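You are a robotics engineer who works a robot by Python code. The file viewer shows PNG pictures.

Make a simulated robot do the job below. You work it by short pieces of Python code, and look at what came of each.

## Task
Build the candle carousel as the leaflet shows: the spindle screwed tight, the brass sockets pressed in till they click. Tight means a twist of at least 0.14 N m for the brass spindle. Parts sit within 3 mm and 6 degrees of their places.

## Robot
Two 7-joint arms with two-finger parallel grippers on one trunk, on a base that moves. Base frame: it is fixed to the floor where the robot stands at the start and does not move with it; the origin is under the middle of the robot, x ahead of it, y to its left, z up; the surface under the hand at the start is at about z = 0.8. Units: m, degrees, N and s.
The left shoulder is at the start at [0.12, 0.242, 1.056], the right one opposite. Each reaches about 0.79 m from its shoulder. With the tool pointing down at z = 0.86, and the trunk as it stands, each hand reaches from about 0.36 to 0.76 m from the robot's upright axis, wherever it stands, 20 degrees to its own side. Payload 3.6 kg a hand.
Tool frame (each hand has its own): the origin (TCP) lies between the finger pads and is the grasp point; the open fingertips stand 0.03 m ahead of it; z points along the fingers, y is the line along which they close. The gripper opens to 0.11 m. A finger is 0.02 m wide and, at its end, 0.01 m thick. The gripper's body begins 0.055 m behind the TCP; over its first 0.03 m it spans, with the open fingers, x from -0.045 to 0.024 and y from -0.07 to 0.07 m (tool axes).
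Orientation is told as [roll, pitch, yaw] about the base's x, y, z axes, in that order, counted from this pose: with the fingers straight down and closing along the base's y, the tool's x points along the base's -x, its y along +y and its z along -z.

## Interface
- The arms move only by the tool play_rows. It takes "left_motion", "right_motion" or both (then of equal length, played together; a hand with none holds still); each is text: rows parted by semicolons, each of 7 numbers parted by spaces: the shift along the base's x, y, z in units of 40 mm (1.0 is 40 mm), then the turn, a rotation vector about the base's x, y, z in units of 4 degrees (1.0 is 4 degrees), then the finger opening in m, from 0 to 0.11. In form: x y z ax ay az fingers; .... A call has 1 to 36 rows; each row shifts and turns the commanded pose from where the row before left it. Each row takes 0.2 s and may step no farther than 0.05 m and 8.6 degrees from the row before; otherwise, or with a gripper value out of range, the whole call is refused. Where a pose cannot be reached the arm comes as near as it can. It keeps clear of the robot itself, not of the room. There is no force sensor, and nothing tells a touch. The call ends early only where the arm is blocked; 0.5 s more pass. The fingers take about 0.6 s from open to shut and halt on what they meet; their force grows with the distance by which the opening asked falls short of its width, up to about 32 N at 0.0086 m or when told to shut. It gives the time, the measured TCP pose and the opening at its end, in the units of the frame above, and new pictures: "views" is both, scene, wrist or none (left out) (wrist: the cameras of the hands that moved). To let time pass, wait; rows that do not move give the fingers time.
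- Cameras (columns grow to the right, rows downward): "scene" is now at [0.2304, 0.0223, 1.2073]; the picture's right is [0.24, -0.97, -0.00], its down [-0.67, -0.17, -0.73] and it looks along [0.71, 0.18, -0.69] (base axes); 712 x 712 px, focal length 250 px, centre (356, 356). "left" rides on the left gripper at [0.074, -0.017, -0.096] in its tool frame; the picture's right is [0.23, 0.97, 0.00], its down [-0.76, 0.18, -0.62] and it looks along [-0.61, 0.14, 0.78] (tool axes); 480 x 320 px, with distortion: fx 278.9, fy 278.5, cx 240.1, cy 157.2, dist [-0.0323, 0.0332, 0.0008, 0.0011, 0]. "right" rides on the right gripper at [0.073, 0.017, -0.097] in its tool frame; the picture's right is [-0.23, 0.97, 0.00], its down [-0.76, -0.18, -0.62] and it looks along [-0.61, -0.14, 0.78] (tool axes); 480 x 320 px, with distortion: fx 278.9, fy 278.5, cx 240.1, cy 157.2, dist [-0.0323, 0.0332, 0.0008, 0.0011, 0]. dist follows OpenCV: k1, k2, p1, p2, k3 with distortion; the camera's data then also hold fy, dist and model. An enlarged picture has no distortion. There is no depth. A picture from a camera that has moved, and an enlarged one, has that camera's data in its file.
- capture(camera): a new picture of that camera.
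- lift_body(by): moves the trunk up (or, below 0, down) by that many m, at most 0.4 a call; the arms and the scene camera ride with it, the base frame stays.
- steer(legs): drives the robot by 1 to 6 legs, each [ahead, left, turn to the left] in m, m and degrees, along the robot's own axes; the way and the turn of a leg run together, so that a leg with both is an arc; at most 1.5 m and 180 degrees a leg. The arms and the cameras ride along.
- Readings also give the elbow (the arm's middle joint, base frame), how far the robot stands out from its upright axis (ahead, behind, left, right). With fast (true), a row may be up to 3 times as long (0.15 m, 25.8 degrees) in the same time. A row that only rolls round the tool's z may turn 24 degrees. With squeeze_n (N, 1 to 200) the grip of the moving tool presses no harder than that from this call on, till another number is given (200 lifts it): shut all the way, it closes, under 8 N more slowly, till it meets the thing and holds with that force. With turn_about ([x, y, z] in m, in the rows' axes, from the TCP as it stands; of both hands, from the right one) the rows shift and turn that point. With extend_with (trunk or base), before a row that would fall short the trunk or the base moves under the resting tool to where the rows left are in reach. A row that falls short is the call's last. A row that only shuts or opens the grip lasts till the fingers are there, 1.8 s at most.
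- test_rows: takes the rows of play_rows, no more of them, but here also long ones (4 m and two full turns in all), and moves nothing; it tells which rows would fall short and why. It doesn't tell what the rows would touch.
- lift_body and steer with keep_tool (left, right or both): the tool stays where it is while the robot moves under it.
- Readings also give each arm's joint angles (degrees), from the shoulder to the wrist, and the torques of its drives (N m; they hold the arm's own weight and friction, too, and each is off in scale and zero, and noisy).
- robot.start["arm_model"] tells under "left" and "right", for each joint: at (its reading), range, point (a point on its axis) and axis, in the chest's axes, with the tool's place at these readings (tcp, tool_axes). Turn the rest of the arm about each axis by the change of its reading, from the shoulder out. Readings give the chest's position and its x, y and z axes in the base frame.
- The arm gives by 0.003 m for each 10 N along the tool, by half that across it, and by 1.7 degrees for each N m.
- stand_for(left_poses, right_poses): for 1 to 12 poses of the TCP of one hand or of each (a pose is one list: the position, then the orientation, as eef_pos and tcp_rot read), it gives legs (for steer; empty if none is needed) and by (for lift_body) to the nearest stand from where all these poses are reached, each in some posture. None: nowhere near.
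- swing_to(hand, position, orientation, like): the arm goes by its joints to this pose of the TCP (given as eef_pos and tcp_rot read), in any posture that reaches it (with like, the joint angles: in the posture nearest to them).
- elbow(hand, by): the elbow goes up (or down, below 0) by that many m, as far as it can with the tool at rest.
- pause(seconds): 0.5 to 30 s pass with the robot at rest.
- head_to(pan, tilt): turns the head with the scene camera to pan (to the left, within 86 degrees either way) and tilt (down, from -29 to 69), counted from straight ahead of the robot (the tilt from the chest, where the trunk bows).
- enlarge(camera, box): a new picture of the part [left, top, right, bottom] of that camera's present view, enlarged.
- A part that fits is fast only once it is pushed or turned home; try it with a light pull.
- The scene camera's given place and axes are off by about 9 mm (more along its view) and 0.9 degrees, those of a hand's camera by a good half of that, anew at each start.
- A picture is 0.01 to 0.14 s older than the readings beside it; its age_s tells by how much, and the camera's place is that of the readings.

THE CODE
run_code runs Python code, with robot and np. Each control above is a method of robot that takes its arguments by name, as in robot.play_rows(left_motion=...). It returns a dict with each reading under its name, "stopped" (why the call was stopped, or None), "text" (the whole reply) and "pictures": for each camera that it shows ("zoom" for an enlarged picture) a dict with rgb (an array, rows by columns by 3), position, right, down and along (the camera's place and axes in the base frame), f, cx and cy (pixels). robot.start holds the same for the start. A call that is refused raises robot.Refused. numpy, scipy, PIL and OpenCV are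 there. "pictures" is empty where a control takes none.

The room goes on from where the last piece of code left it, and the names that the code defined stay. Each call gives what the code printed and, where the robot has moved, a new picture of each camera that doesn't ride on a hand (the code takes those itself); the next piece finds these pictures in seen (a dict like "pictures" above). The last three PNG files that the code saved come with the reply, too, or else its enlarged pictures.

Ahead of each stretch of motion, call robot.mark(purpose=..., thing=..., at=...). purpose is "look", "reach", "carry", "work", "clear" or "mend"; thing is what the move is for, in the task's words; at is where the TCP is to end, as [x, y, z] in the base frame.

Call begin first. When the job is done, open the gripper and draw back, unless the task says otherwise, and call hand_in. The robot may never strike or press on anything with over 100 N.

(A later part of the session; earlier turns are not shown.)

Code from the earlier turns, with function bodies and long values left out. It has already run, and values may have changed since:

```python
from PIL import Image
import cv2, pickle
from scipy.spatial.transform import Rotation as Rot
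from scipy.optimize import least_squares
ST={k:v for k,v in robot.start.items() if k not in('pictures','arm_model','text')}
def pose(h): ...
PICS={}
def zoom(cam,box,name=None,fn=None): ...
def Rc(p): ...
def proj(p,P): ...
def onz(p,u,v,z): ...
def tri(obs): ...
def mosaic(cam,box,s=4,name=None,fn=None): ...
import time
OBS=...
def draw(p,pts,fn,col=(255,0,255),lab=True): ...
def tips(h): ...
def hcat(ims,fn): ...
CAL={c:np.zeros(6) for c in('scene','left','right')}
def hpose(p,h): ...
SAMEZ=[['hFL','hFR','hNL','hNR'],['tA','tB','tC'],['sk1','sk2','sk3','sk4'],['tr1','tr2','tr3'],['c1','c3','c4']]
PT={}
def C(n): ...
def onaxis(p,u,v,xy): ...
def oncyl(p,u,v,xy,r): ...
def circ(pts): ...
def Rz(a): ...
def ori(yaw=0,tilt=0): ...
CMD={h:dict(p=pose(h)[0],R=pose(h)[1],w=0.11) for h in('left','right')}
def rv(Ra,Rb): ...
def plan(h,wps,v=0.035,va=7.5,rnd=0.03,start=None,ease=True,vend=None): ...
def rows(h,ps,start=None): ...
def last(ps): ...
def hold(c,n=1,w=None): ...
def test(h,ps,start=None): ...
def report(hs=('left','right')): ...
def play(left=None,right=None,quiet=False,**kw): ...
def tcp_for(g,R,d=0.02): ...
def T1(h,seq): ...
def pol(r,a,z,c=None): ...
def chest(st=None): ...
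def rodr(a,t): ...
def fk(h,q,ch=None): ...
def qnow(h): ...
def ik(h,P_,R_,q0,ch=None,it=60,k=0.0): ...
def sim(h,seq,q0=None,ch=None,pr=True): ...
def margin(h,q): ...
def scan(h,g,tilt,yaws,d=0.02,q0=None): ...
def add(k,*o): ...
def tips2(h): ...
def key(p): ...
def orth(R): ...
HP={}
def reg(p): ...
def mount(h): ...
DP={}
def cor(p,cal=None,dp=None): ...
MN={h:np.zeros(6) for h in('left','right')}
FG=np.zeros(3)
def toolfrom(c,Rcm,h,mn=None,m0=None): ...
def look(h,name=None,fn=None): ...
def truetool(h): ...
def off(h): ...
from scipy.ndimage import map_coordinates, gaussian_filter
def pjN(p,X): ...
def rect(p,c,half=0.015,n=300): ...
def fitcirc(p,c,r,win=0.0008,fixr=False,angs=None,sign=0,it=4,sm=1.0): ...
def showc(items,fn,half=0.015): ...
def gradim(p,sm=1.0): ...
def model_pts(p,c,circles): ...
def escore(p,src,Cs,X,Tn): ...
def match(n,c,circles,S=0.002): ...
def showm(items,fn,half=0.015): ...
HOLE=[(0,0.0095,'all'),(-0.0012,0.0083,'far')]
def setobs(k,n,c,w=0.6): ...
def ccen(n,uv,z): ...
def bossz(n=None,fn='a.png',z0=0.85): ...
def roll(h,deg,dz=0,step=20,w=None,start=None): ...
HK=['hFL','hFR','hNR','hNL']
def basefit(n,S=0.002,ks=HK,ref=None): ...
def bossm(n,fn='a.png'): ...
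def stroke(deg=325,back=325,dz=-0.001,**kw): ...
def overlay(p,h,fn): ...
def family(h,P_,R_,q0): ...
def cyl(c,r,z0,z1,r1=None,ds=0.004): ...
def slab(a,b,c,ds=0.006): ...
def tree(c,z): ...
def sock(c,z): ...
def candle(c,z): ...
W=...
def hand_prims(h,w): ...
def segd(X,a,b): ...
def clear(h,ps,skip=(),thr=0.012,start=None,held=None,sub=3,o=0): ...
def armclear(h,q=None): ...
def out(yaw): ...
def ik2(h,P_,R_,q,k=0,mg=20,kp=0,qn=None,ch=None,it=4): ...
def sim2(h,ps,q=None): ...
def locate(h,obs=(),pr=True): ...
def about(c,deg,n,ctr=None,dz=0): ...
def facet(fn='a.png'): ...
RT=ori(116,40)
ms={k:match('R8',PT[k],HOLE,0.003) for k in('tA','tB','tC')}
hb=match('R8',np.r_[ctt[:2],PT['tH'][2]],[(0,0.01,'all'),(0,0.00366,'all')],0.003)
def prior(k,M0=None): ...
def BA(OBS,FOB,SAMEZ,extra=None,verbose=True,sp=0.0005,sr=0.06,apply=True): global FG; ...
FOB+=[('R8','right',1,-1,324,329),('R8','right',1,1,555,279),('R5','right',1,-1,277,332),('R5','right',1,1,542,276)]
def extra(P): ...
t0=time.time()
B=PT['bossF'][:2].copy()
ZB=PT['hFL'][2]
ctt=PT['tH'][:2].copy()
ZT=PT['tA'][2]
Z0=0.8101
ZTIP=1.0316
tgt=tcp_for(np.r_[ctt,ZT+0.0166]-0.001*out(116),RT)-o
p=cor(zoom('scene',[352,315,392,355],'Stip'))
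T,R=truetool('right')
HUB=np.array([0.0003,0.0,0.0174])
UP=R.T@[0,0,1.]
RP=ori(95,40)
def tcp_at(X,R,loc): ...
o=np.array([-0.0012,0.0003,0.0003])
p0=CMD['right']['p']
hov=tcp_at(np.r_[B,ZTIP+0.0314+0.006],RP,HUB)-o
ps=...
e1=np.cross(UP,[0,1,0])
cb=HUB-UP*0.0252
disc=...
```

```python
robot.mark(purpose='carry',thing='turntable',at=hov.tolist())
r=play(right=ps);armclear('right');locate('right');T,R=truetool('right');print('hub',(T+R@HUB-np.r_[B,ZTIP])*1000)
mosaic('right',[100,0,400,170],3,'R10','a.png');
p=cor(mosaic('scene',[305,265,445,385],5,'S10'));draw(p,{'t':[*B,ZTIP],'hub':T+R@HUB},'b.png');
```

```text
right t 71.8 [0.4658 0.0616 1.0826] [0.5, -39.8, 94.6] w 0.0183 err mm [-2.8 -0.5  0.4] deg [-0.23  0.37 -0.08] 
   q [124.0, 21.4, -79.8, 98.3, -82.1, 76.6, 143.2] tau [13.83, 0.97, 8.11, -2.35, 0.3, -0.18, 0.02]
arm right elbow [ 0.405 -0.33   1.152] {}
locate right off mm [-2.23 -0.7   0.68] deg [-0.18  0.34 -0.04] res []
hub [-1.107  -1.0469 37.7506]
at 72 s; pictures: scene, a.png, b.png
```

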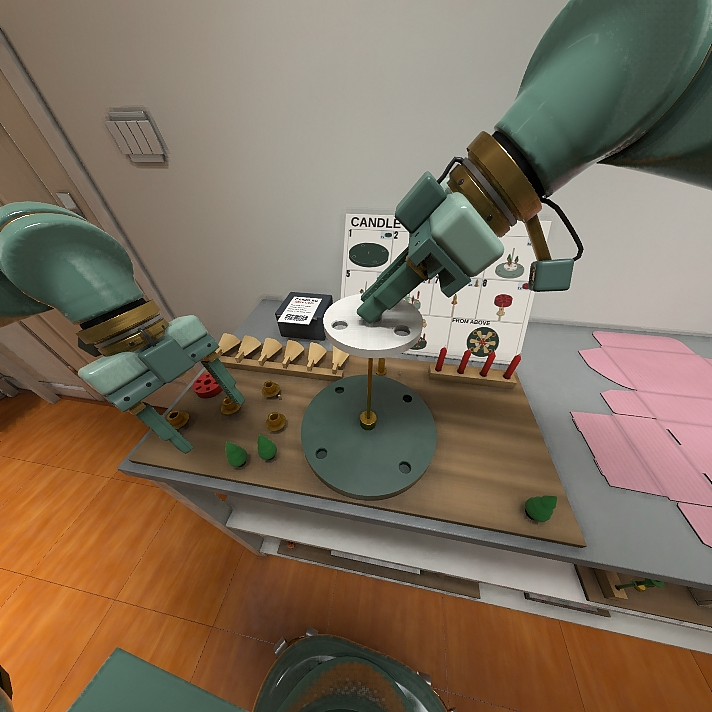

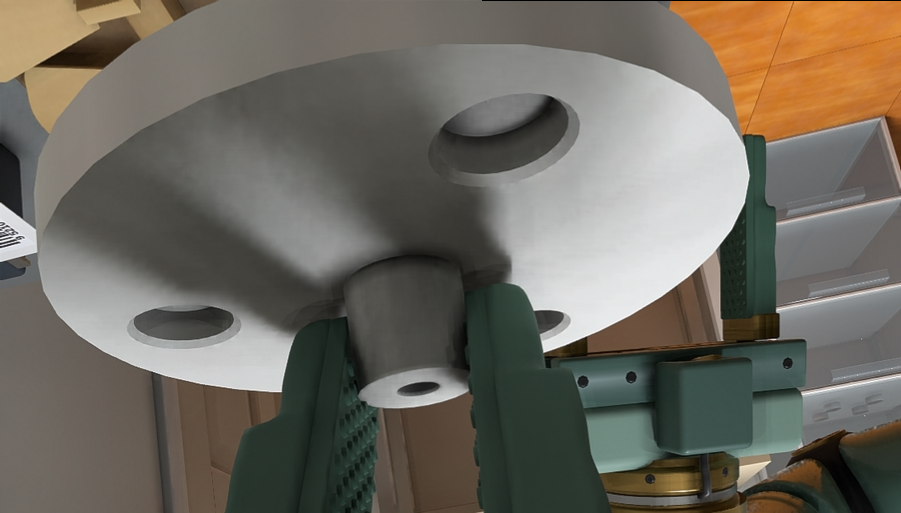

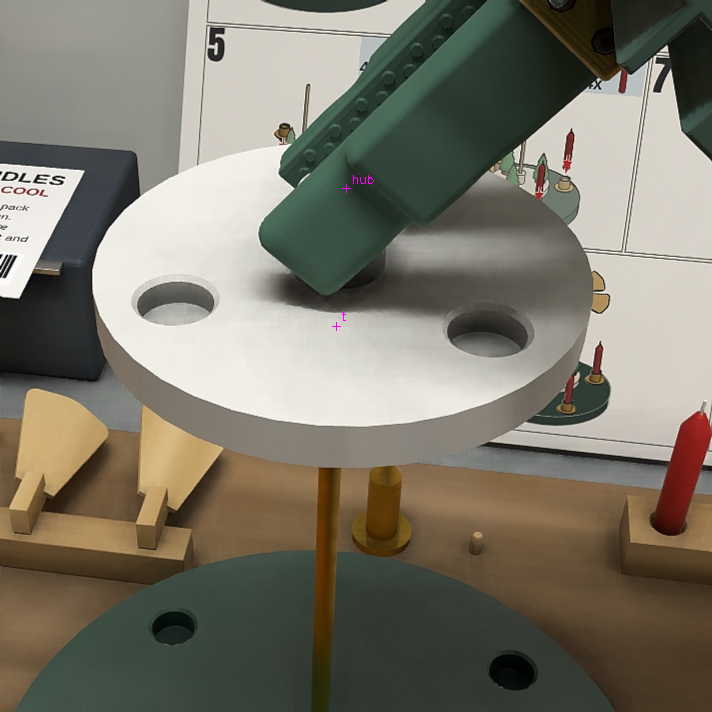

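```python
def localfit(h,obs,X0,model=None,pri=None):
    "obs: (pic,u,v,key or fixed point). X0: dict of free params; returns them and refits the hand pose"
    k=(h,ST['t']);pr=prior(k);n0=len(X0)
    def res(x):
        d=x[:6];r=list((d[:3]-pr[:3])/0.0005)+list((d[3:]-pr[3:])/np.radians(0.06));M=model(x[6:]) if model else {}
        dp=dict(DP);dp[k]=d
        for n,u,v,X in obs:
            X=M[X] if isinstance(X,str) else np.array(X);q=cor(PICS[n],dp=dp);r+=list((proj(q,X)-(u,v))/q['f']*np.linalg.norm(X-q['position'])/(0.00015 if q['cam']==h else 0.0002))
        if pri: r+=list(pri(x[6:]))
        return np.array(r)
    s=least_squares(res,np.r_[pr,X0],x_scale=0.001,loss='soft_l1',f_scale=2);DP[k]=s.x[:6];sd=np.sqrt(np.diag(np.linalg.pinv(s.jac.T@s.jac)))
    print('localfit res',np.round(s.fun[6:],1),'sd mm',np.round(sd[6:9]*1000,2),'off',np.round(off(h)[0]*1000,2));return s.x[6:]
def ob(n,c,circles,X,S=0.0025,items=None):
    m,q=match(n,c,circles,S)
    if items is not None: items.append((n,m,circles))
    return (n,*proj(C(n),m),X)
c0=T+R@(HUB-UP*0.019);mdl=lambda x:{'c':x[:3],'hub':x[:3]+[0,0,0.019],**{k:x[:3]+pol(0.039,np.degrees(x[3])+a,0,(0,0)) for k,a in(('A',0),('B',120),('C',240))}}
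M=mdl(np.r_[c0,np.radians(4.9)]);it=[]
obs=[ob('S10',M['B'],HOLE,'B',items=it),ob('S10',M['C'],HOLE,'C',items=it),ob('S10',M['c'],[(0,0.0555,'all')],'c'),ob('R10',M['A'],HOLE,'A',items=it),ob('R10',M['C'],HOLE,'C',items=it),ob('R10',M['hub'],[(0,0.01,'all'),(0,0.00366,'all')],'hub',items=it)]
x=localfit('right',obs,np.r_[c0,np.radians(4.9)],mdl);print((x[:3]-np.r_[B,ZTIP+0.0125])*1000,np.degrees(x[3]));showm(it,'a.png')
```

```text
localfit res [-0.4 -0.5 -0.1  1.   0.7 -0.3  0.6  0.7 -0.1 -0.4 -0.5 -0.2] sd mm [0.4  0.14 0.3 ] off [-2.14 -0.48  0.74]
[-0.8296 -0.4507  5.8679] 4.373110178615707
at 72 s; pictures: a.png
```

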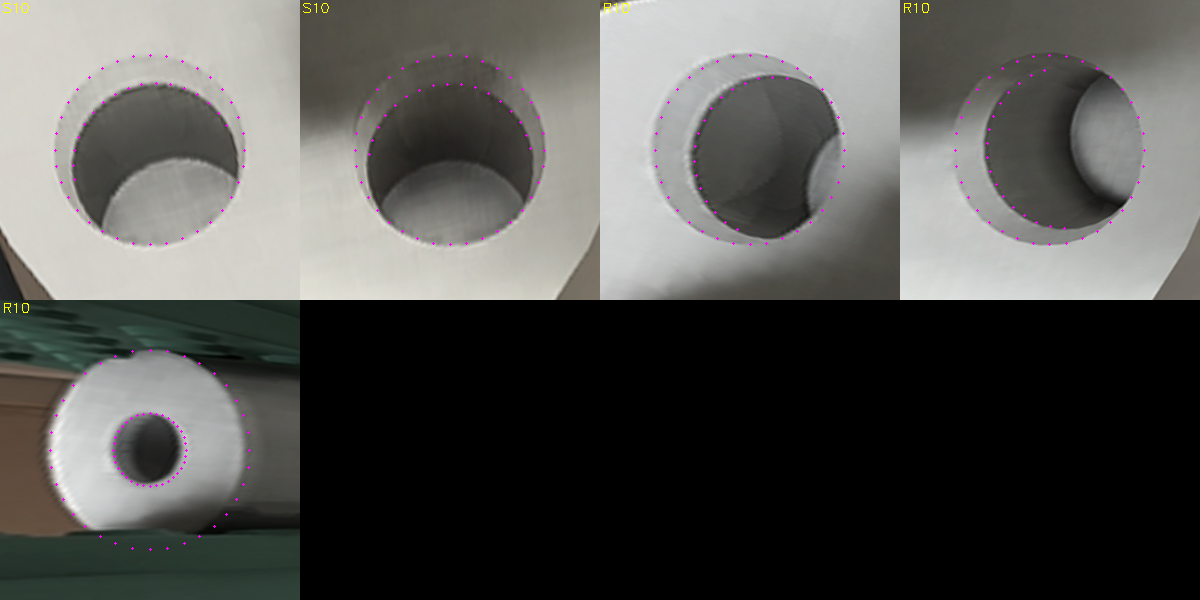

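```python
p0=CMD['right']['p'].copy();p1=p0+[0.0008,0.0005,0]
zend=p0[2]-(x[2]-0.0125-(ZB+0.018))
ps=plan('right',[(p1+[0,0,-0.004],None,None),(p1+[0,0,-0.036],None,None)],v=0.007,rnd=0.002)
robot.mark(purpose='carry',thing='turntable',at=[*p1[:2],zend])
r=play(right=ps);locate('right')
mosaic('right',[100,0,400,200],3,'R11','a.png');zoom('scene',[305,285,445,425],None,'b.png');
```

```text
right t 73.6 [0.4681 0.0625 1.0459] [0.5, -39.9, 94.7] w 0.0183 err mm [-1.3 -0.1 -0.3] deg [-0.13  0.37  0.02] 
   q [120.4, 22.3, -81.8, 101.7, -84.6, 72.6, 145.1] tau [13.43, 0.84, 8.35, -1.66, 0.06, -0.29, 0.15]
locate right off mm [-1.72 -0.03 -0.27] deg [-0.21  0.33  0.03] res []
at 74 s; pictures: scene, a.png, b.png
```

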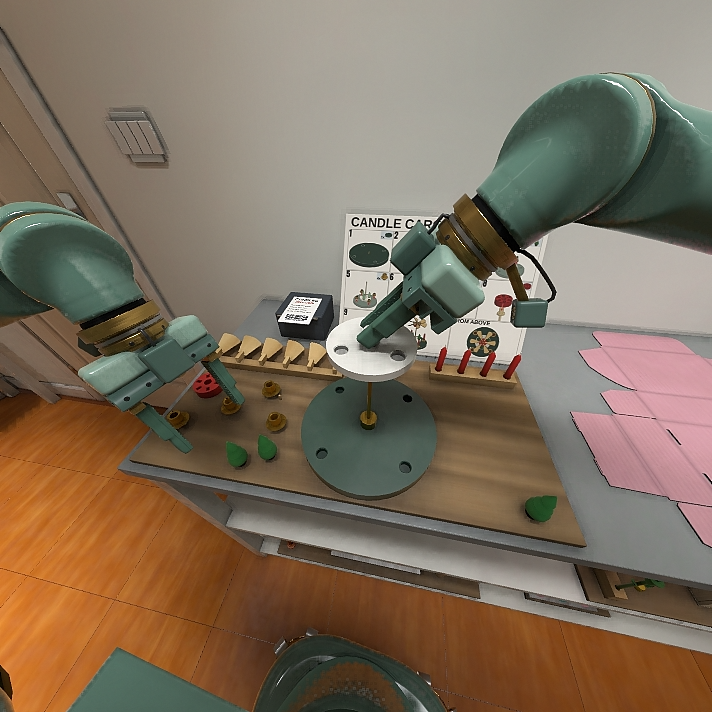

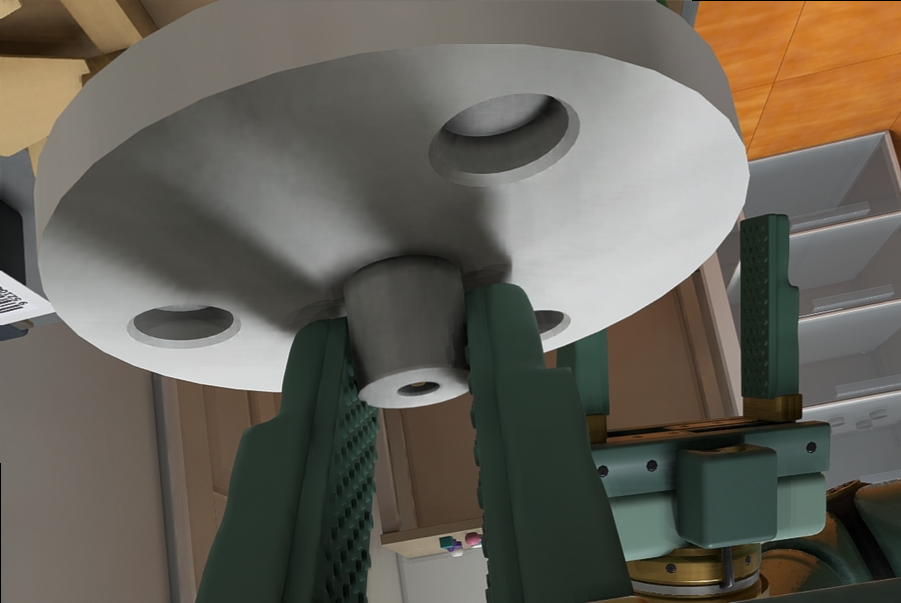

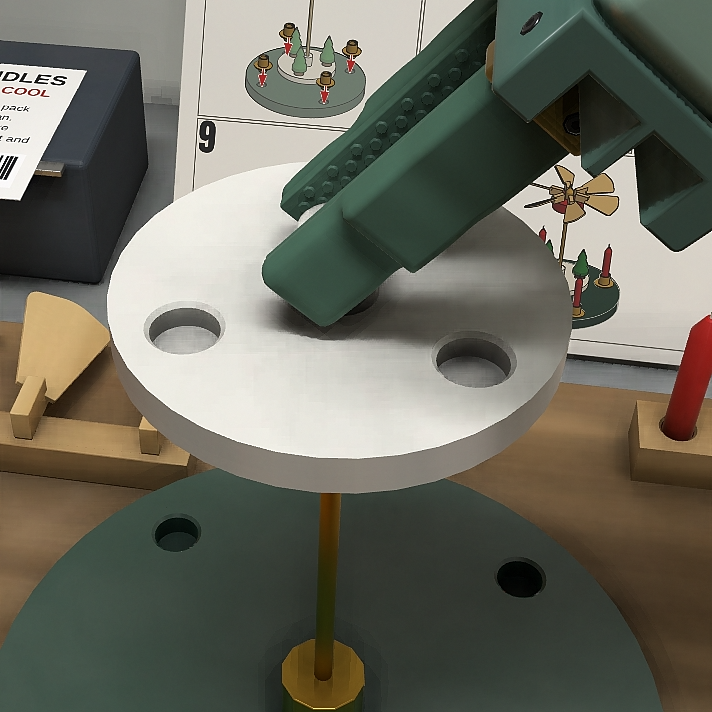

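```python
pe=np.r_[p1[:2]+[-0.0004,-0.0005],zend-0.0002]
ps=plan('right',[(pe+[0,0,0.012],None,None)],v=0.02);ps=ps[:-1]+plan('right',[(pe,None,None)],v=0.007,start=last(ps[:-1]),ease=False)
clear('right',ps,held=(0.02,[]),thr=0.015);print(test('right',ps));sim2('right',ps)
r=play(right=ps);locate('right');T,R=truetool('right');print('hub top',T+R@HUB,ZB+0.018+0.0314)
mosaic('right',[100,0,400,200],3,'R12','a.png');mosaic('scene',[310,352,428,490],5,'S12','b.png');
```

```text
clearance right 11 rows: {'rod-tip': (np.float64(5.0), 0), 'rod-fing': (np.float64(5.1), 1), 'rod-box': (np.float64(11.4), 5), 'boss-tip': (np.float64(14.8), 10)}
every row is in reach
pred q [106.  24. -92. 107. -97.  57. 149.] min margin 23 arm right elbow [ 0.417 -0.342  1.051] {}
right t 76.2 [0.4664 0.0626 0.8936] [0.4, -39.8, 94.6] w 0.0183 err mm [-2.6  0.5 -0. ] deg [-0.22  0.29 -0.14] 
   q [106.3, 24.0, -92.7, 107.8, -96.2, 56.7, 149.9] tau [14.09, -0.8, 8.71, 0.29, 0.12, -0.13, 0.09]
locate right off mm [-1.71  0.49 -0.25] deg [-0.22  0.3  -0.13] res []
hub top [0.4663 0.0735 0.8798] 0.8804642179443422
at 76 s; pictures: scene, a.png, b.png
```

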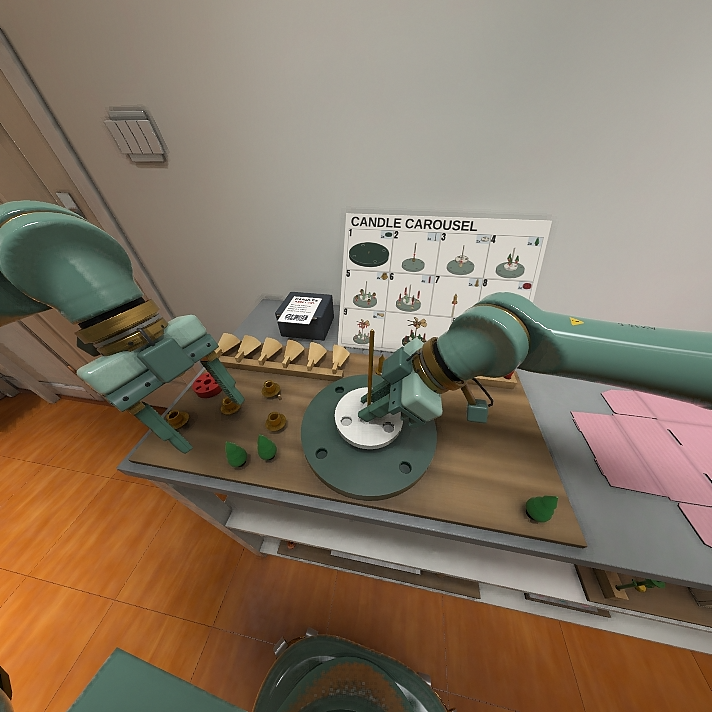

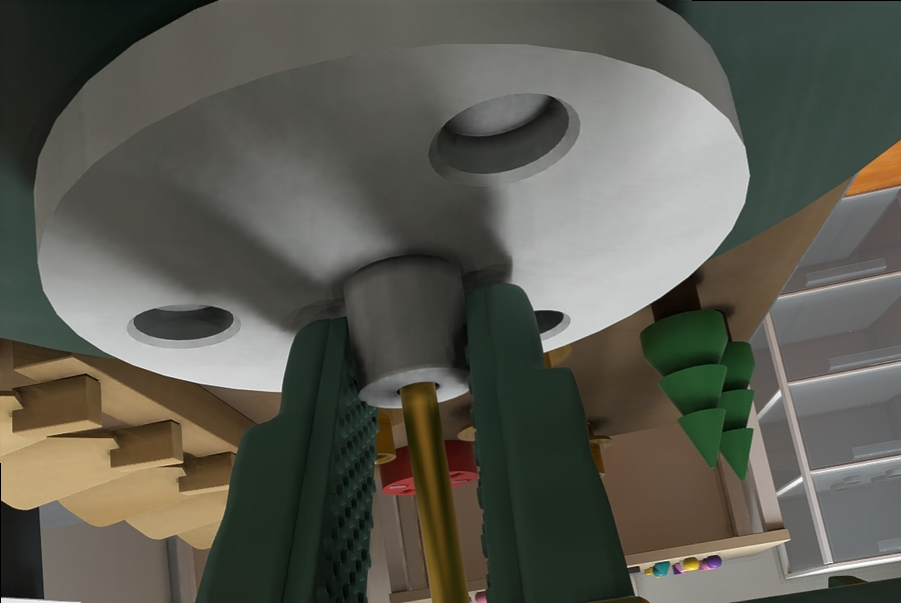

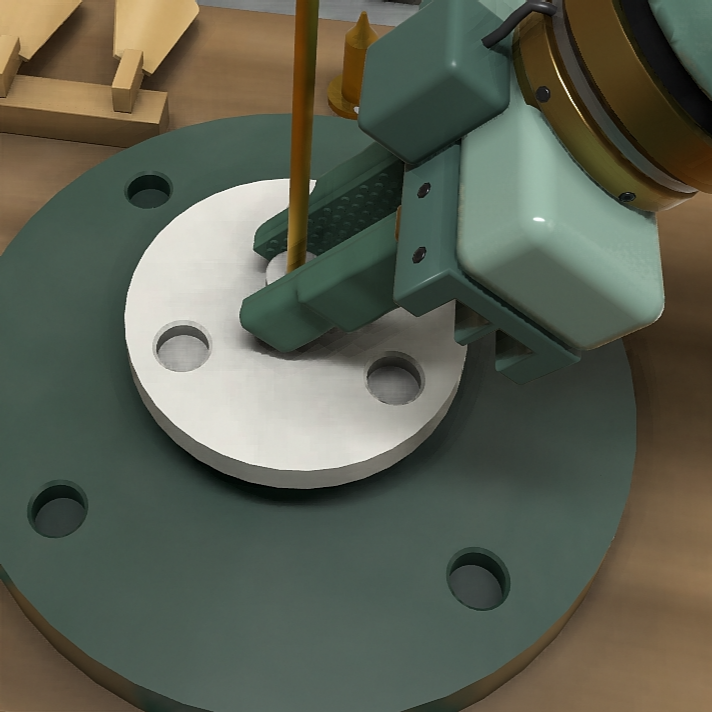

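```python
a=mosaic('right',[300,75,380,170],6,'Rtree');p=C('Rtree')
im=draw(p,{f'{z:.3f}':[*PT['tr1'][:2],z] for z in np.arange(0.81,0.881,0.01)},'a.png')
a=mosaic('left',[240,5,310,110],6,'Ltree');locate('left');p=C('Ltree')
im2=draw(p,{f'{z:.3f}':[*PT['tr1'][:2],z] for z in np.arange(0.81,0.881,0.01)},'a.png');hcat([im,im2],'a.png')
```

```text
locate left off mm [-0.3   0.33 -0.33] deg [-0.17  0.09 -0.21] res []
[(571, 480, 3), (633, 481, 3)]
at 76 s; pictures: a.png
```

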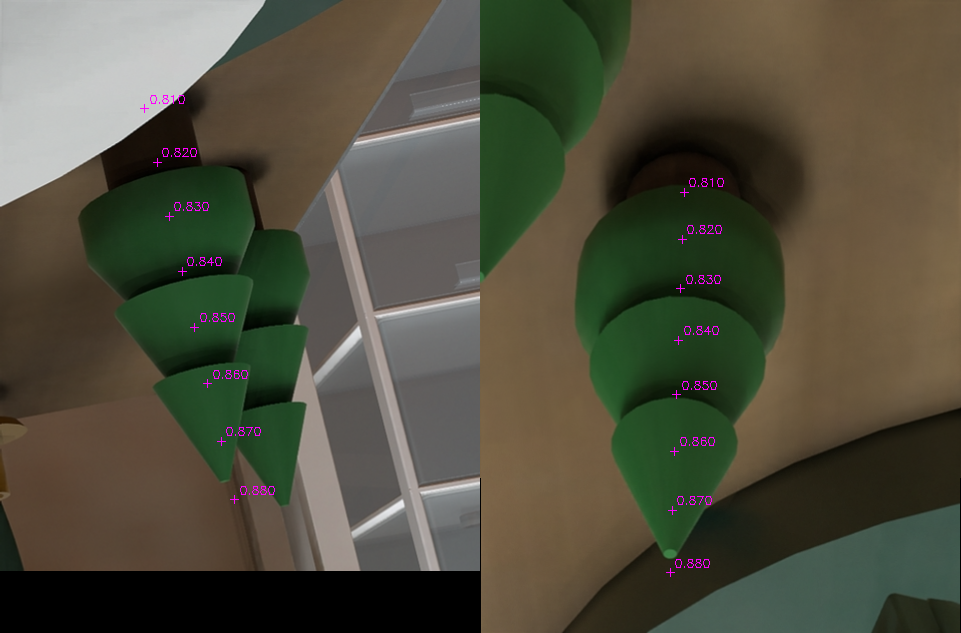

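```python
def depth(n,c,r,zs):
    p=C(n);s=[]
    for dz in zs:
        X,Tn=model_pts(p,c,[(-dz,r,np.arange(-45,46,3))]);s.append(escore(p,PICS[n],np.array([c]),X,Tn)[0])
    return zs[int(np.argmax(s))]
print('tt hole depth',[depth('R1',PT[k],0.0083,np.arange(0.003,0.012,0.0002)) for k in('tA','tB','tC')],'base hole depth',[depth('Sb13',PT[k],0.0083,np.arange(0.003,0.016,0.0002)) for k in HK])
def tree(c,z): return np.vstack([cyl(c,0.008,z,z+0.016),cyl(c,0.015,z+0.016,z+0.024),cyl(c,0.015,z+0.024,z+0.034,0.0095),cyl(c,0.012,z+0.034,z+0.049,0.006),cyl(c,0.0085,z+0.049,z+0.0667,0.001)])
for k in('tr1','tr2','tr3'): W[k]=tree(PT[k],Z0)
ZTT=0.8611
W['tt']=np.vstack([cyl(B,0.0555,ZTT-0.012,ZTT),cyl(B,0.010,ZTT,ZTT+0.019)])
GT=0.0245;TT=22
for h,k,yp,yq,ph in(('left','tr2',260,280,124.4),('left','tr1',190,185,4.4),('right','tr3',110,95,244.4)):
    Rp=ori(yp,TT);Rq=ori(yq,TT);a=tcp_for(np.r_[PT[k][:2],Z0+GT],Rp);b=tcp_for(pol(0.039,ph,ZTT-0.006+GT),Rq);print(k)
    clear(h,[(a,Rp,0.04)],start=dict(p=a+[0,0,0.05],R=Rp,w=0.04),skip=(k,),thr=0.02,sub=6)
    clear(h,[(b,Rq,0.04)],start=dict(p=b+[0,0,0.05],R=Rq,w=0.04),thr=0.025,sub=6)
    ps=plan(h,[(a+[0,0,0.05],Rp,0.04),(a,Rp,0.04),(a+[0,0,0.07],Rp,0.04),(b+[0,0,0.03],Rq,0.04),(b,Rq,0.04)]);sim2(h,ps);print(test(h,ps[:36]))
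```

```text
tt hole depth [np.float64(0.007000000000000002), np.float64(0.006800000000000002), np.float64(0.007000000000000002)] base hole depth [np.float64(0.009600000000000004), np.float64(0.009800000000000003), np.float64(0.009600000000000004), np.float64(0.009400000000000002)]
tr2
clearance left 1 rows: {'tr1-tip': (np.float64(7.8), 0), 'board-tip': (np.float64(10.6), 0)}
clearance left 1 rows: {'rod-box': (np.float64(20.2), 0), 'rod-tip': (np.float64(20.3), 0), 'tt-tip': (np.float64(5.6), 0)}
pred q [  89.   46.  -66.  128. -124.  102.  147.] min margin 5 arm left elbow [0.349 0.449 0.995] {}
every row is in reach
tr1
clearance left 1 rows: {'tr2-tip': (np.float64(-1.6), 0), 'tr2-fing': (np.float64(4.1), 0), 'board-tip': (np.float64(10.6), 0), 'base-fing': (np.float64(19.1), 0)}
clearance left 1 rows: {'rod-box': (np.float64(23.5), 0), 'tt-tip': (np.float64(5.5), 0)}
pred q [ 105.   20.  -84.   83. -118.  129.   24.] min margin 10 arm left elbow [0.424 0.323 1.05 ] {'rod': 47}
every row is in reach
tr3
clearance right 1 rows: {'board-tip': (np.float64(10.7), 0)}
clearance right 1 rows: {'rod-box': (np.float64(18.3), 0), 'rod-tip': (np.float64(17.8), 0), 'tt-tip': (np.float64(5.5), 0)}
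pred q [117.  21. -98. 110. -99.  72. 152.] min margin 13 arm right elbow [ 0.419 -0.326  1.106] {'rod': 59}
every row is in reach
at 76 s; pictures: scene
```

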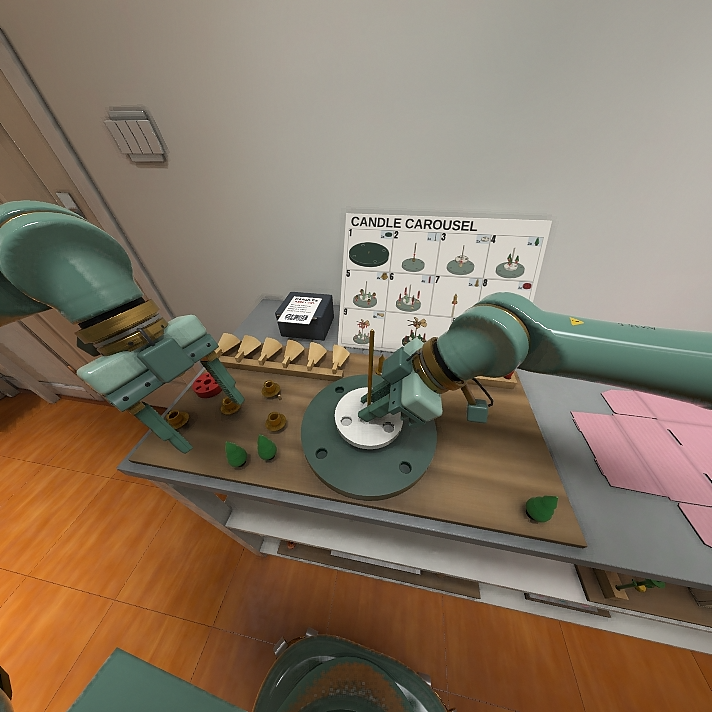

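```python
OR=np.array([-0.0016,0.0,0.0004]);OL=np.array([-0.0003,0.0003,0.0003])
c=CMD['right'];a=[(c['p']-[0,0,0.0008],c['R'],0.0),(c['p']-[0,0,0.0008],c['R'],0.036)]
Rr=ori(110,TT);gr=tcp_for(np.r_[PT['tr3'][:2],Z0+GT],Rr)-OR
pr_=a+plan('right',[(c['p']+0.05*out(95)+[0,0,0.035],None,0.04),(gr+[0,0,0.075],Rr,0.044),(gr,Rr,0.044)],start=last(a),v=0.032)
Rl=ori(260,TT);gl=tcp_for(np.r_[PT['tr2'][:2],Z0+GT],Rl)-OL
pl_=plan('left',[(gl+[0,0,0.05],Rl,0.044),(gl,Rl,0.042)],v=0.015)
pl_=hold(CMD['left'],len(pr_)-len(pl_))+pl_
clear('right',pr_[2:],start=last(a));clear('left',pl_);print(test('right',pr_),test('left',pl_));sim2('right',pr_);sim2('left',pl_)
```

```text
clearance right 13 rows: {'tt-tip': (np.float64(5.5), 0), 'tr3-tip': (np.float64(5.5), 11), 'tr3-fing': (np.float64(10.3), 12), 'board-tip': (np.float64(10.3), 12)}
clearance left 15 rows: {'tr2-tip': (np.float64(5.7), 14), 'tr1-tip': (np.float64(7.5), 13), 'tr2-fing': (np.float64(10.2), 14), 'board-tip': (np.float64(10.3), 14)}
every row is in reach every row is in reach
pred q [ 113.   62. -104.  131.  -99.   78.  112.] min margin 13 arm right elbow [ 0.292 -0.504  1.069] {}
pred q [  76.   84.  -65.  138. -105.   88.  105.] min margin 5 arm left elbow [0.178 0.55  1.037] {}
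at 76 s; pictures: scene
```

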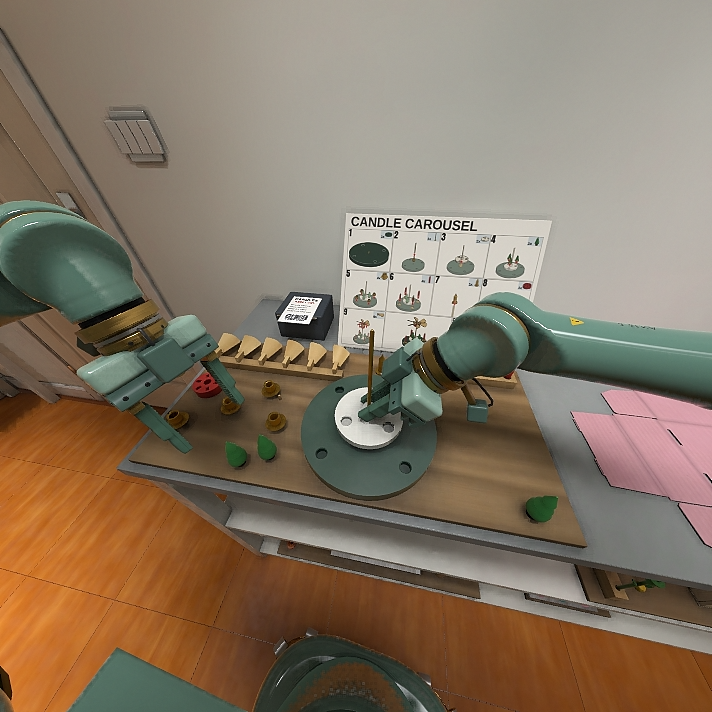

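```python
robot.mark(purpose='clear',thing='turntable',at=pr_[4][0].tolist())
r=play(right=pr_[:2],quiet=True)
robot.mark(purpose='reach',thing='trees',at=gr.tolist())
r=play(left=pl_[2:],right=pr_[2:]);armclear('left');armclear('right');locate('left');locate('right')
def treeview(h,n,c,z):
    mosaic(h,[150,20,340,200],3,n);T,R=truetool(h)
    return draw(C(n),{'g':T+R@[0,0,0.02],'tip':[*c[:2],z+0.0667],'b':[*c[:2],z+GT],'f':[*c[:2],z]},'a.png')
hcat([treeview('left','L13',PT['tr2'],Z0),treeview('right','R13',PT['tr3'],Z0)],'a.png')
mosaic('scene',[310,362,428,480],6,'S13','b.png');
```

```text
left t 80.1 [0.3578 0.2647 0.8535] [-0.2, -21.9, -99.9] w 0.0425 err mm [-1.4  0.   0.7] deg [0.13 0.17 0.03] 
   q [75.4, 84.5, -63.7, 138.7, -104.8, 88.2, 105.2] tau [7.27, 5.66, 5.43, 0.76, 0.25, -0.17, -0.05]
right t 80.1 [ 0.397  -0.1825  0.8531] [0.3, -22.0, 109.9] w 0.0433 err mm [-2.4 -0.4  0.4] deg [-0.09  0.26  0.01] 
   q [114.3, 62.0, -104.4, 131.1, -98.3, 78.0, 112.3] tau [10.18, -1.01, 7.01, 0.29, 0.1, 0.05, 0.19]
arm left elbow [0.176 0.549 1.037] {}
arm right elbow [ 0.292 -0.505  1.071] {}
locate left off mm [-1.27  0.67 -0.19] deg [0.06 0.15 0.01] res []
locate right off mm [-1.79 -0.08  0.42] deg [-0.07  0.24  0.05] res []
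[(543, 572, 3), (543, 572, 3)]
at 80 s; pictures: scene, a.png, b.png
```

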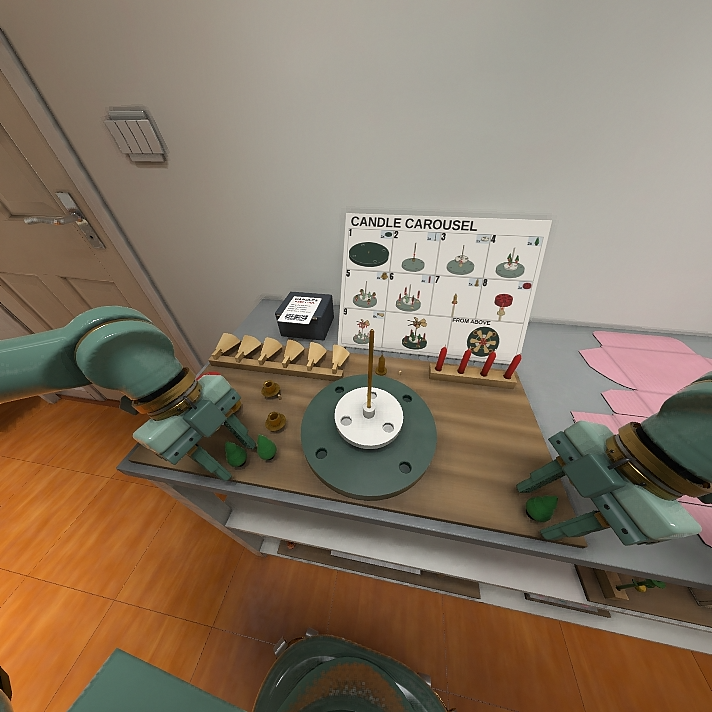

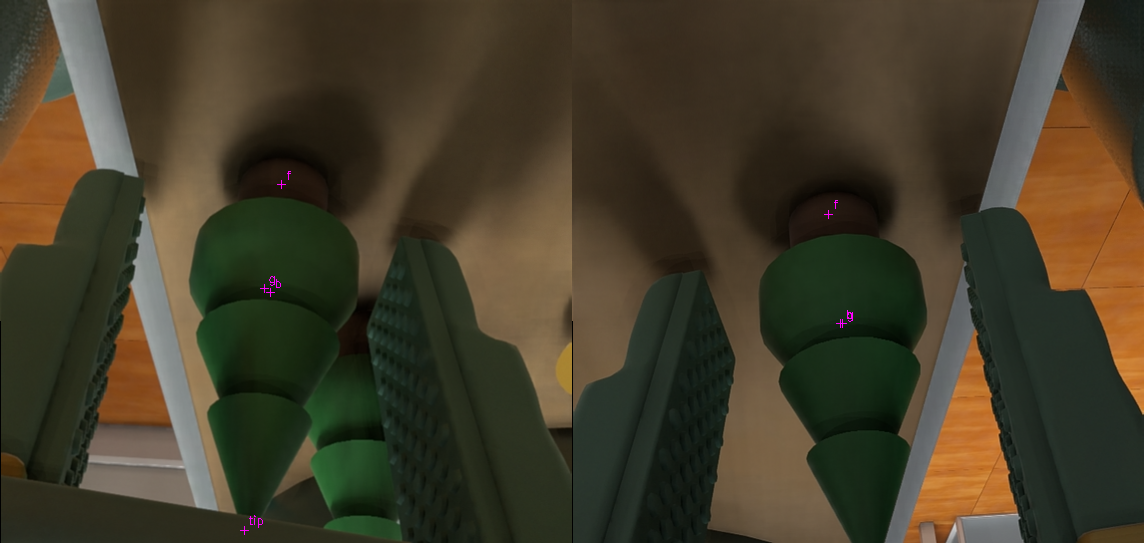

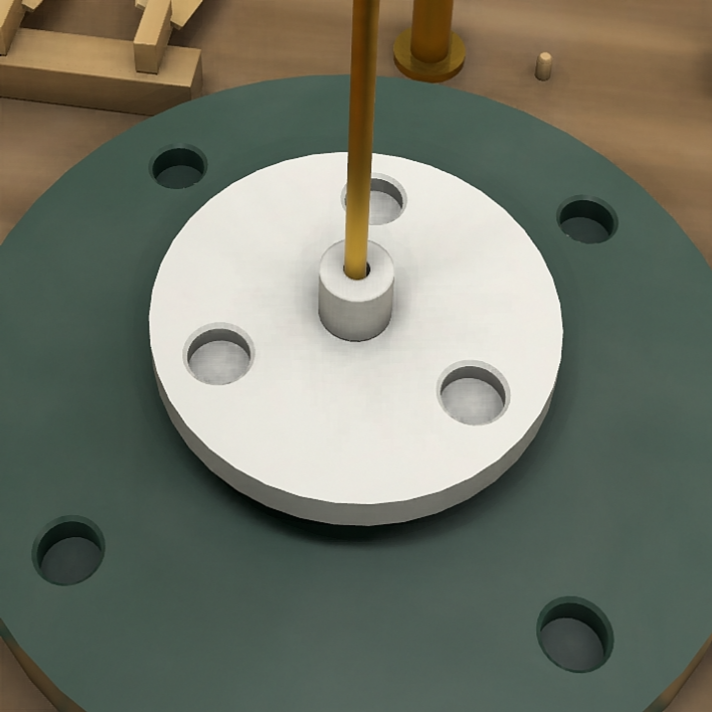

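```python
def ttfit(n,ph0,ks=(0,1,2)):
    p=C(n);ms_=[match(n,pol(0.039,ph0+120*i,ZTT),HOLE,0.004) for i in ks];uv=[proj(p,m[0]) for m in ms_]
    def res(x): return np.concatenate([proj(p,pol(0.039,x[1]+120*i,x[0],B+x[2:4]))-u for i,u in zip(ks,uv)]+[x[2:4]/0.0003])
    s=least_squares(res,[ZTT,ph0,0,0],x_scale=[0.001,1,.001,.001]);print('turntable z,phase,dx,dy',s.x,'res px',np.round(s.fun,1),[m[1] for m in ms_]);return s.x
xt=ttfit('S13',4.4);ZTT=xt[0];PH=xt[1]
def band(n,c,z):
    "tree axis from the band's and tiers' near rims"
    return match(n,np.r_[c[:2],z],[(0.016,0.015,np.arange(100,261,5)),(0.034,0.012,np.arange(100,261,5)),(0.049,0.0085,np.arange(100,261,5)),(0,0.008,np.arange(120,241,10))],0.003)
bl=band('L13',PT['tr2'],Z0);br=band('R13',PT['tr3'],Z0);print(bl[0]-np.r_[PT['tr2'][:2],Z0],bl[1],br[0]-np.r_[PT['tr3'][:2],Z0],br[1])
def drawm(n,c,circles):
    p=C(n);im=p['rgb'].copy();X,_=model_pts(p,c,circles)
    for x in X: cv2.circle(im,tuple(int(round(a)) for a in proj(p,c+x)),1,(255,0,255),-1)
    return im
TREE=[(0.016,0.015,np.arange(100,261,5)),(0.034,0.012,np.arange(100,261,5)),(0.049,0.0085,np.arange(100,261,5)),(0,0.008,np.arange(120,241,10))]
hcat([drawm('L13',bl[0],TREE),drawm('R13',br[0],TREE)],'a.png')
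for h,b_ in(('left',bl),('right',br)): T,R=truetool(h);print(h,R.T@(b_[0]+[0,0,GT]-T)*1000)
```

```text
turntable z,phase,dx,dy [ 0.8601  4.4881  0.0001 -0.0003] res px [-0.4 -0.1 -0.2 -0.1 -0.3  0.1  0.2 -1. ] [2.07, 2.54, 2.54]
[ 0.0006 -0.0017  0.    ] 1.8 [-0.0011  0.0025  0.    ] 2.1
[(543, 572, 3), (543, 572, 3)]
left [-1.8619  1.9225 20.2072]
right [-2.5309 -0.1252 21.043 ]
at 80 s; pictures: a.png
```

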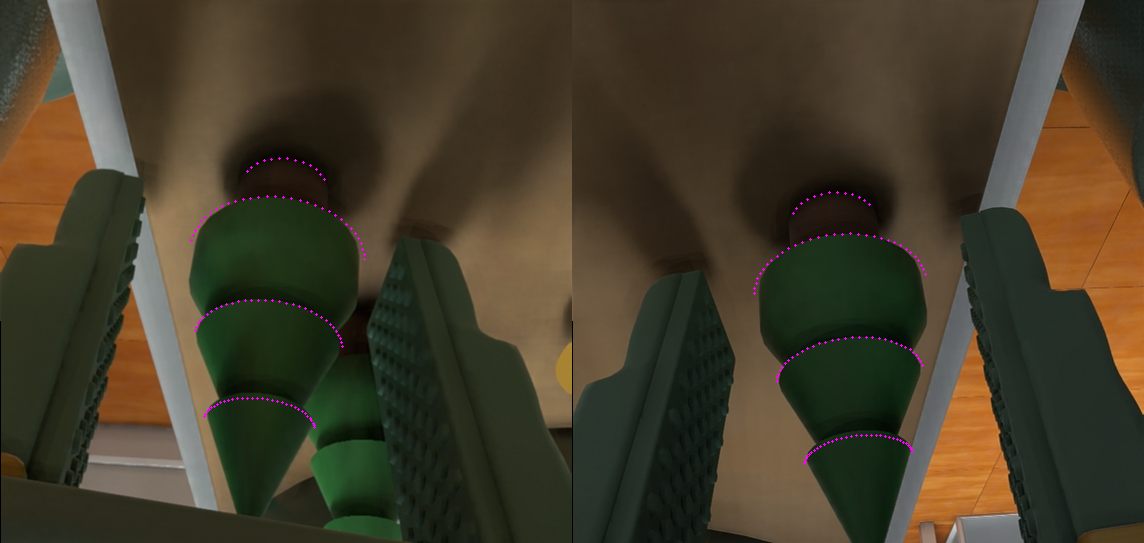

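```python
cl=CMD['left'];cr=CMD['right'];pl1=cl['p']+0.0015*cl['R'][:,1]
LOC={}
for h,k,d in(('left','tr2',0.0015),('right','tr3',0)):
    T,R=truetool(h);f=R.T@(np.r_[PT[k][:2],Z0]-T);f[1]=0;LOC[h]=f;print(h,f)
robot.mark(purpose='reach',thing='trees',at=pl1.tolist())
r=play(left=[(pl1,cl['R'],0.036),(pl1,cl['R'],0.0)],right=[(cr['p'],cr['R'],0.036),(cr['p'],cr['R'],0.0)],squeeze_n=16)
W.pop('tr2');Rq=ori(280,TT);hB=pol(0.039,PH+120,ZTT)
hov=tcp_at(hB+[0,0,0.005],Rq,LOC['left'])-np.array([-0.0008,0.0004,0.0])
ps=plan('left',[(pl1+[0,0,0.085],None,None),(hov+[-0.004,0.012,0.025],Rq,None),(hov,Rq,None)],v=0.03,rnd=0.03)
def heldtree(h,R): up=R.T@[0,0,1.];f=LOC[h];return (0.029,[(f+up*0.008,f+up*0.01,0.008),(f+up*0.022,f+up*0.03,0.015),(f+up*0.03,f+up*0.06,0.009)])
clear('left',ps,held=heldtree('left',Rq),skip=('board',));print(test('left',ps));sim2('left',ps)
```

```text
left [0.0088 0.     0.0423]
right [0.0092 0.     0.0427]
left t 81.3 [0.3581 0.2658 0.8534] [-0.3, -22.1, -100.0] w 0.0265 err mm [-2.6  1.4  0.6] deg [-0.05  0.29 -0.11] 
   q [75.4, 84.2, -63.6, 138.4, -104.8, 88.7, 105.0] tau [7.31, 5.59, 5.4, 0.73, 0.29, -0.16, -0.04]
right t 81.3 [ 0.3974 -0.1828  0.8536] [-0.2, -21.9, 110.1] w 0.0271 err mm [-2.  -0.7  0.9] deg [-0.03 -0.21  0.03] 
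   q [114.3, 62.2, -104.3, 131.3, -98.6, 77.9, 112.3] tau [9.81, -1.0, 6.57, 0.18, 0.24, -0.02, 0.1]
clearance left 11 rows: {'tr1-tip': (np.float64(7.7), 0), 'tt-held': (np.float64(4.2), 10)}
every row is in reach
pred q [  89.   46.  -64.  128. -124.  104.  147.] min margin 6 arm left elbow [0.35  0.447 0.997] {}
at 81 s; pictures: scene
```

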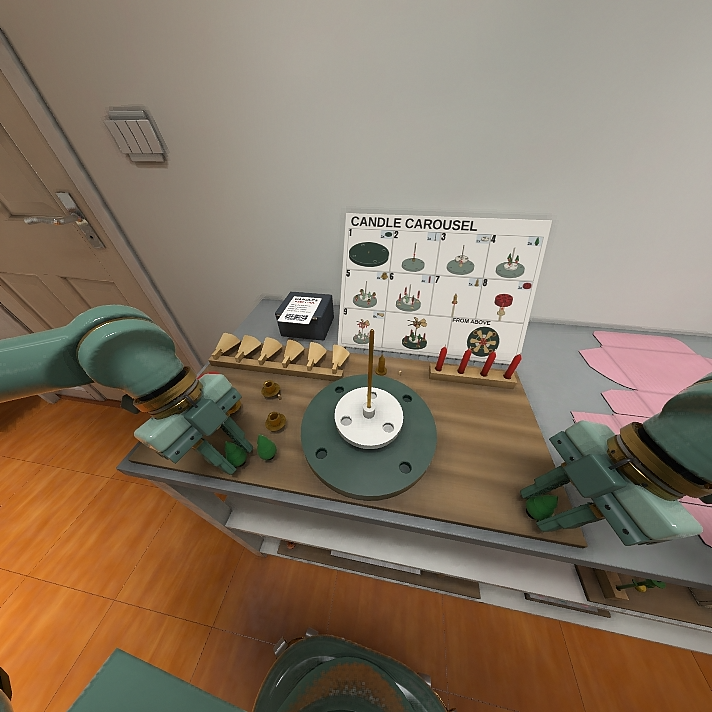

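```python
locate('left');locate('right');mosaic('left',[150,20,340,200],3,'L14');mosaic('right',[150,20,340,200],3,'R14')
robot.mark(purpose='carry',thing='tree',at=hov.tolist())
r=play(left=ps);armclear('left');locate('left');T,R=truetool('left');f0=T+R@LOC['left'];print((f0-hB)*1000)
mosaic('left',[150,0,340,200],3,'L15');mosaic('scene',[315,375,385,445],8,'S15')
hcat([PICS['L14']['rgb'],draw(C('L15'),{'f':f0,'h':hB},'a.png')],'a.png');draw(C('S15'),{'f':f0,'h':hB,'tip':f0+[0,0,0.0667]},'b.png');
```

```text
locate left off mm [-2.07  0.78  0.02] deg [ 0.01  0.32 -0.06] res []
locate right off mm [-1.07 -0.55  1.28] deg [ 0.02 -0.25  0.05] res []
left t 83.9 [0.4427 0.1122 0.9081] [-0.4, -21.8, -80.0] w 0.0265 err mm [-1.1 -0.5  0.5] deg [ 0.13  0.4  -0.15] 
   q [89.4, 45.8, -64.5, 128.0, -123.3, 103.4, 147.0] tau [12.42, 2.07, 6.0, 0.59, -0.03, -0.46, -0.01]
arm left elbow [0.35  0.447 1.   ] {}
locate left off mm [-1.82 -0.09  0.31] deg [ 0.12  0.4  -0.08] res []
[-1.3279 -0.3977  5.2872]
[(543, 572, 3), (603, 571, 3)]
at 84 s; pictures: scene, a.png, b.png
```

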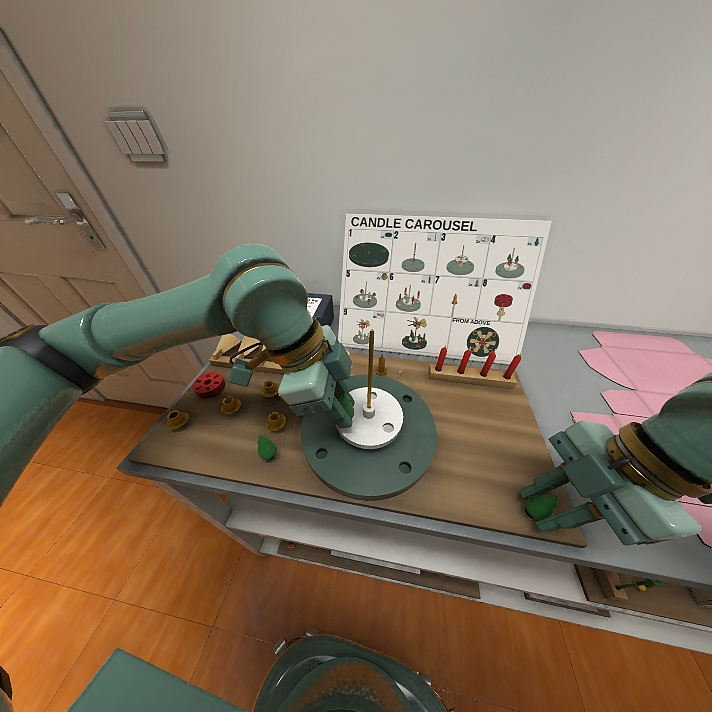

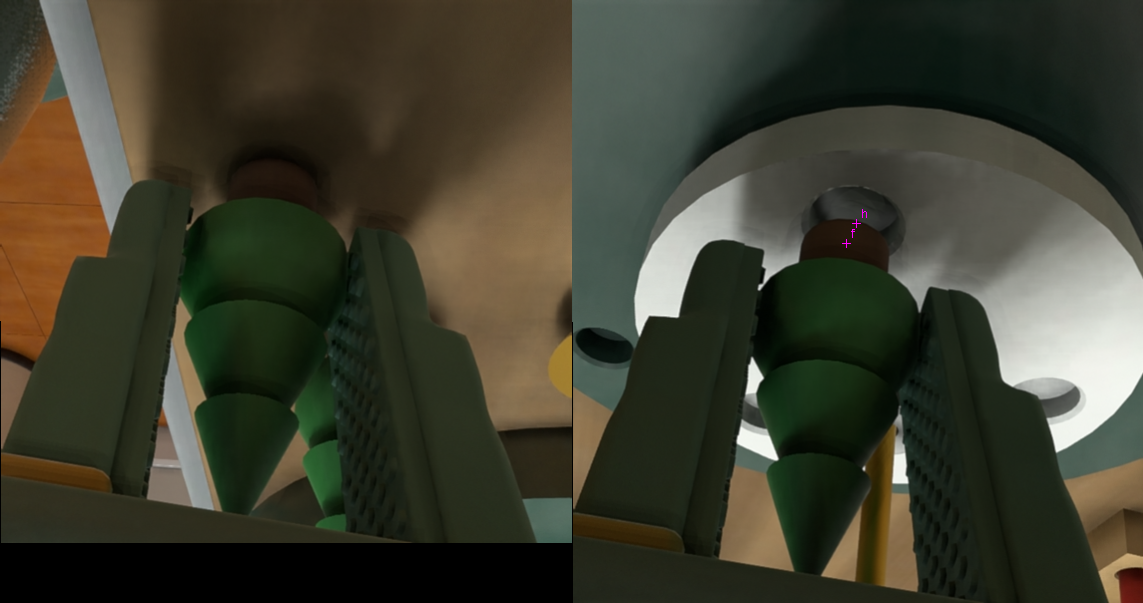

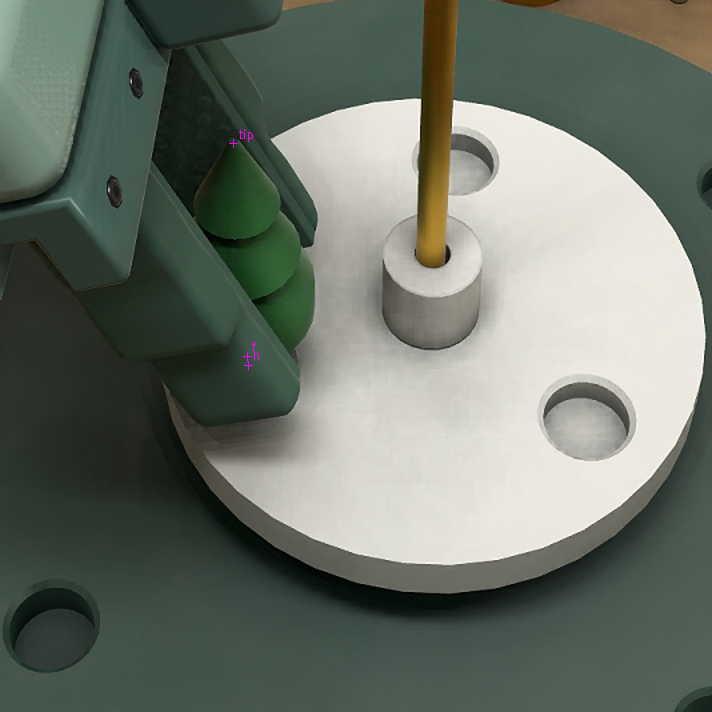

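```python
def sil(n,c,segs,S=0.003,up=(0,0,1.),items=None):
    "lateral place of an upright round part from its two outlines; segs: (z0,z1,r) above c"
    p=C(n);c=np.array(c,float);up=np.array(up);v=c-p['position'];e=np.cross(up,v);e/=np.linalg.norm(e);D=np.linalg.norm(np.cross(up,v))
    X=np.vstack([up*z+s*r*(1+0.5*(r/D)**2)*e for z0,z1,r in segs for z in np.linspace(z0,z1,12) for s in(1,-1)]);Tn=np.tile(up,(len(X),1))
    d=np.arange(-S,S,0.00005);sc=gaussian_filter(escore(p,PICS[n],c+d[:,None]*e,X,Tn),2);i=sc.argmax();m=c+d[i]*e
    if items is not None:
        im=p['rgb'].copy()
        for x in X: cv2.circle(im,tuple(int(round(a)) for a in proj(p,m+x)),1,(255,0,255),-1)
        items.append(im)
    return m,e,round(float(sc[i]/np.median(sc)),2)
NEARH=[(0,0.0095,np.arange(70,291,5))]
it=[];obs=[ob('L15',hB,NEARH,hB,items=it),ob('L15',PT['hNL'],HOLE,PT['hNL'],items=it)]
localfit('left',obs,[]);T,R=truetool('left');f0=T+R@LOC['left'];ims=[]
m,e,q=sil('L15',f0,[(0.001,0.005,0.008),(0.017,0.023,0.014)],items=ims);print('foot',(f0-hB)*1000,(m-hB)*1000,q)
showm(it,'a.png');Image.fromarray(ims[0]).save('b.png')
```

```text
code29:23: RuntimeWarning: invalid value encountered in scalar divide
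  if s_==S: q=sc.max()/np.median(sc)
localfit res [-6.8  1.3 14.4 -1.6] sd mm [] off [-0.92  1.07 -0.57]
foot [-0.3779  0.7986  4.4049] [-0.2351  0.8444  4.4049] 2.63
at 84 s; pictures: a.png, b.png
```

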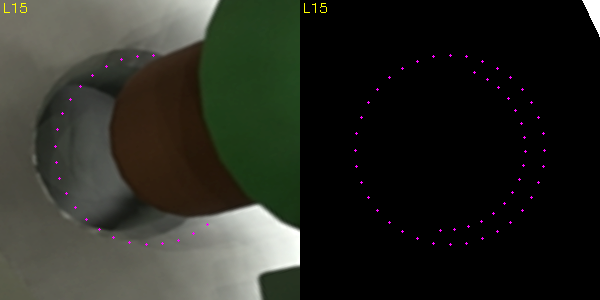

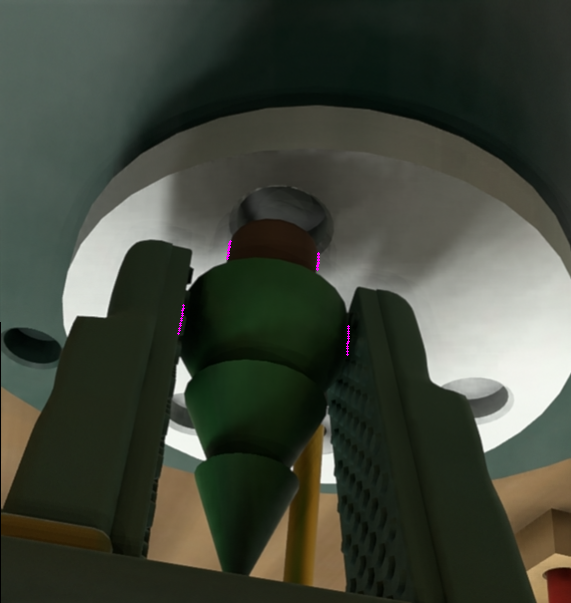

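```python
locate('left');it=[]
cT=np.r_[B+xt[2:4],ZTT]
obs=[ob('L15',hB,[(0,0.0095,np.arange(100,261,5))],hB,S=0.0012,items=it),ob('L15',PT['hNR'],HOLE,PT['hNR'],items=it),ob('L15',cT,[(0,0.0555,np.arange(90,271,3))],cT)]
localfit('left',obs,[]);T,R=truetool('left');f0=T+R@LOC['left']
m,e,q=sil('L15',f0,[(0.001,0.005,0.008)]);print('foot',(f0-hB)*1000,(m-hB)*1000,q)
showm([(n,X,c) for (n,_,c),X in zip(it,(hB,PT['hNR']))],'a.png')
```

```text
locate left off mm [-1.82 -0.09  0.31] deg [ 0.12  0.4  -0.08] res []
localfit res [-0.9 -2.  -0.3 -0.4  1.8  3.2] sd mm [] off [-1.83  0.97  0.45]
foot [-1.3312  0.672   5.4232] [-1.2836  0.6873  5.4232] 4.01
at 84 s; pictures: a.png
```

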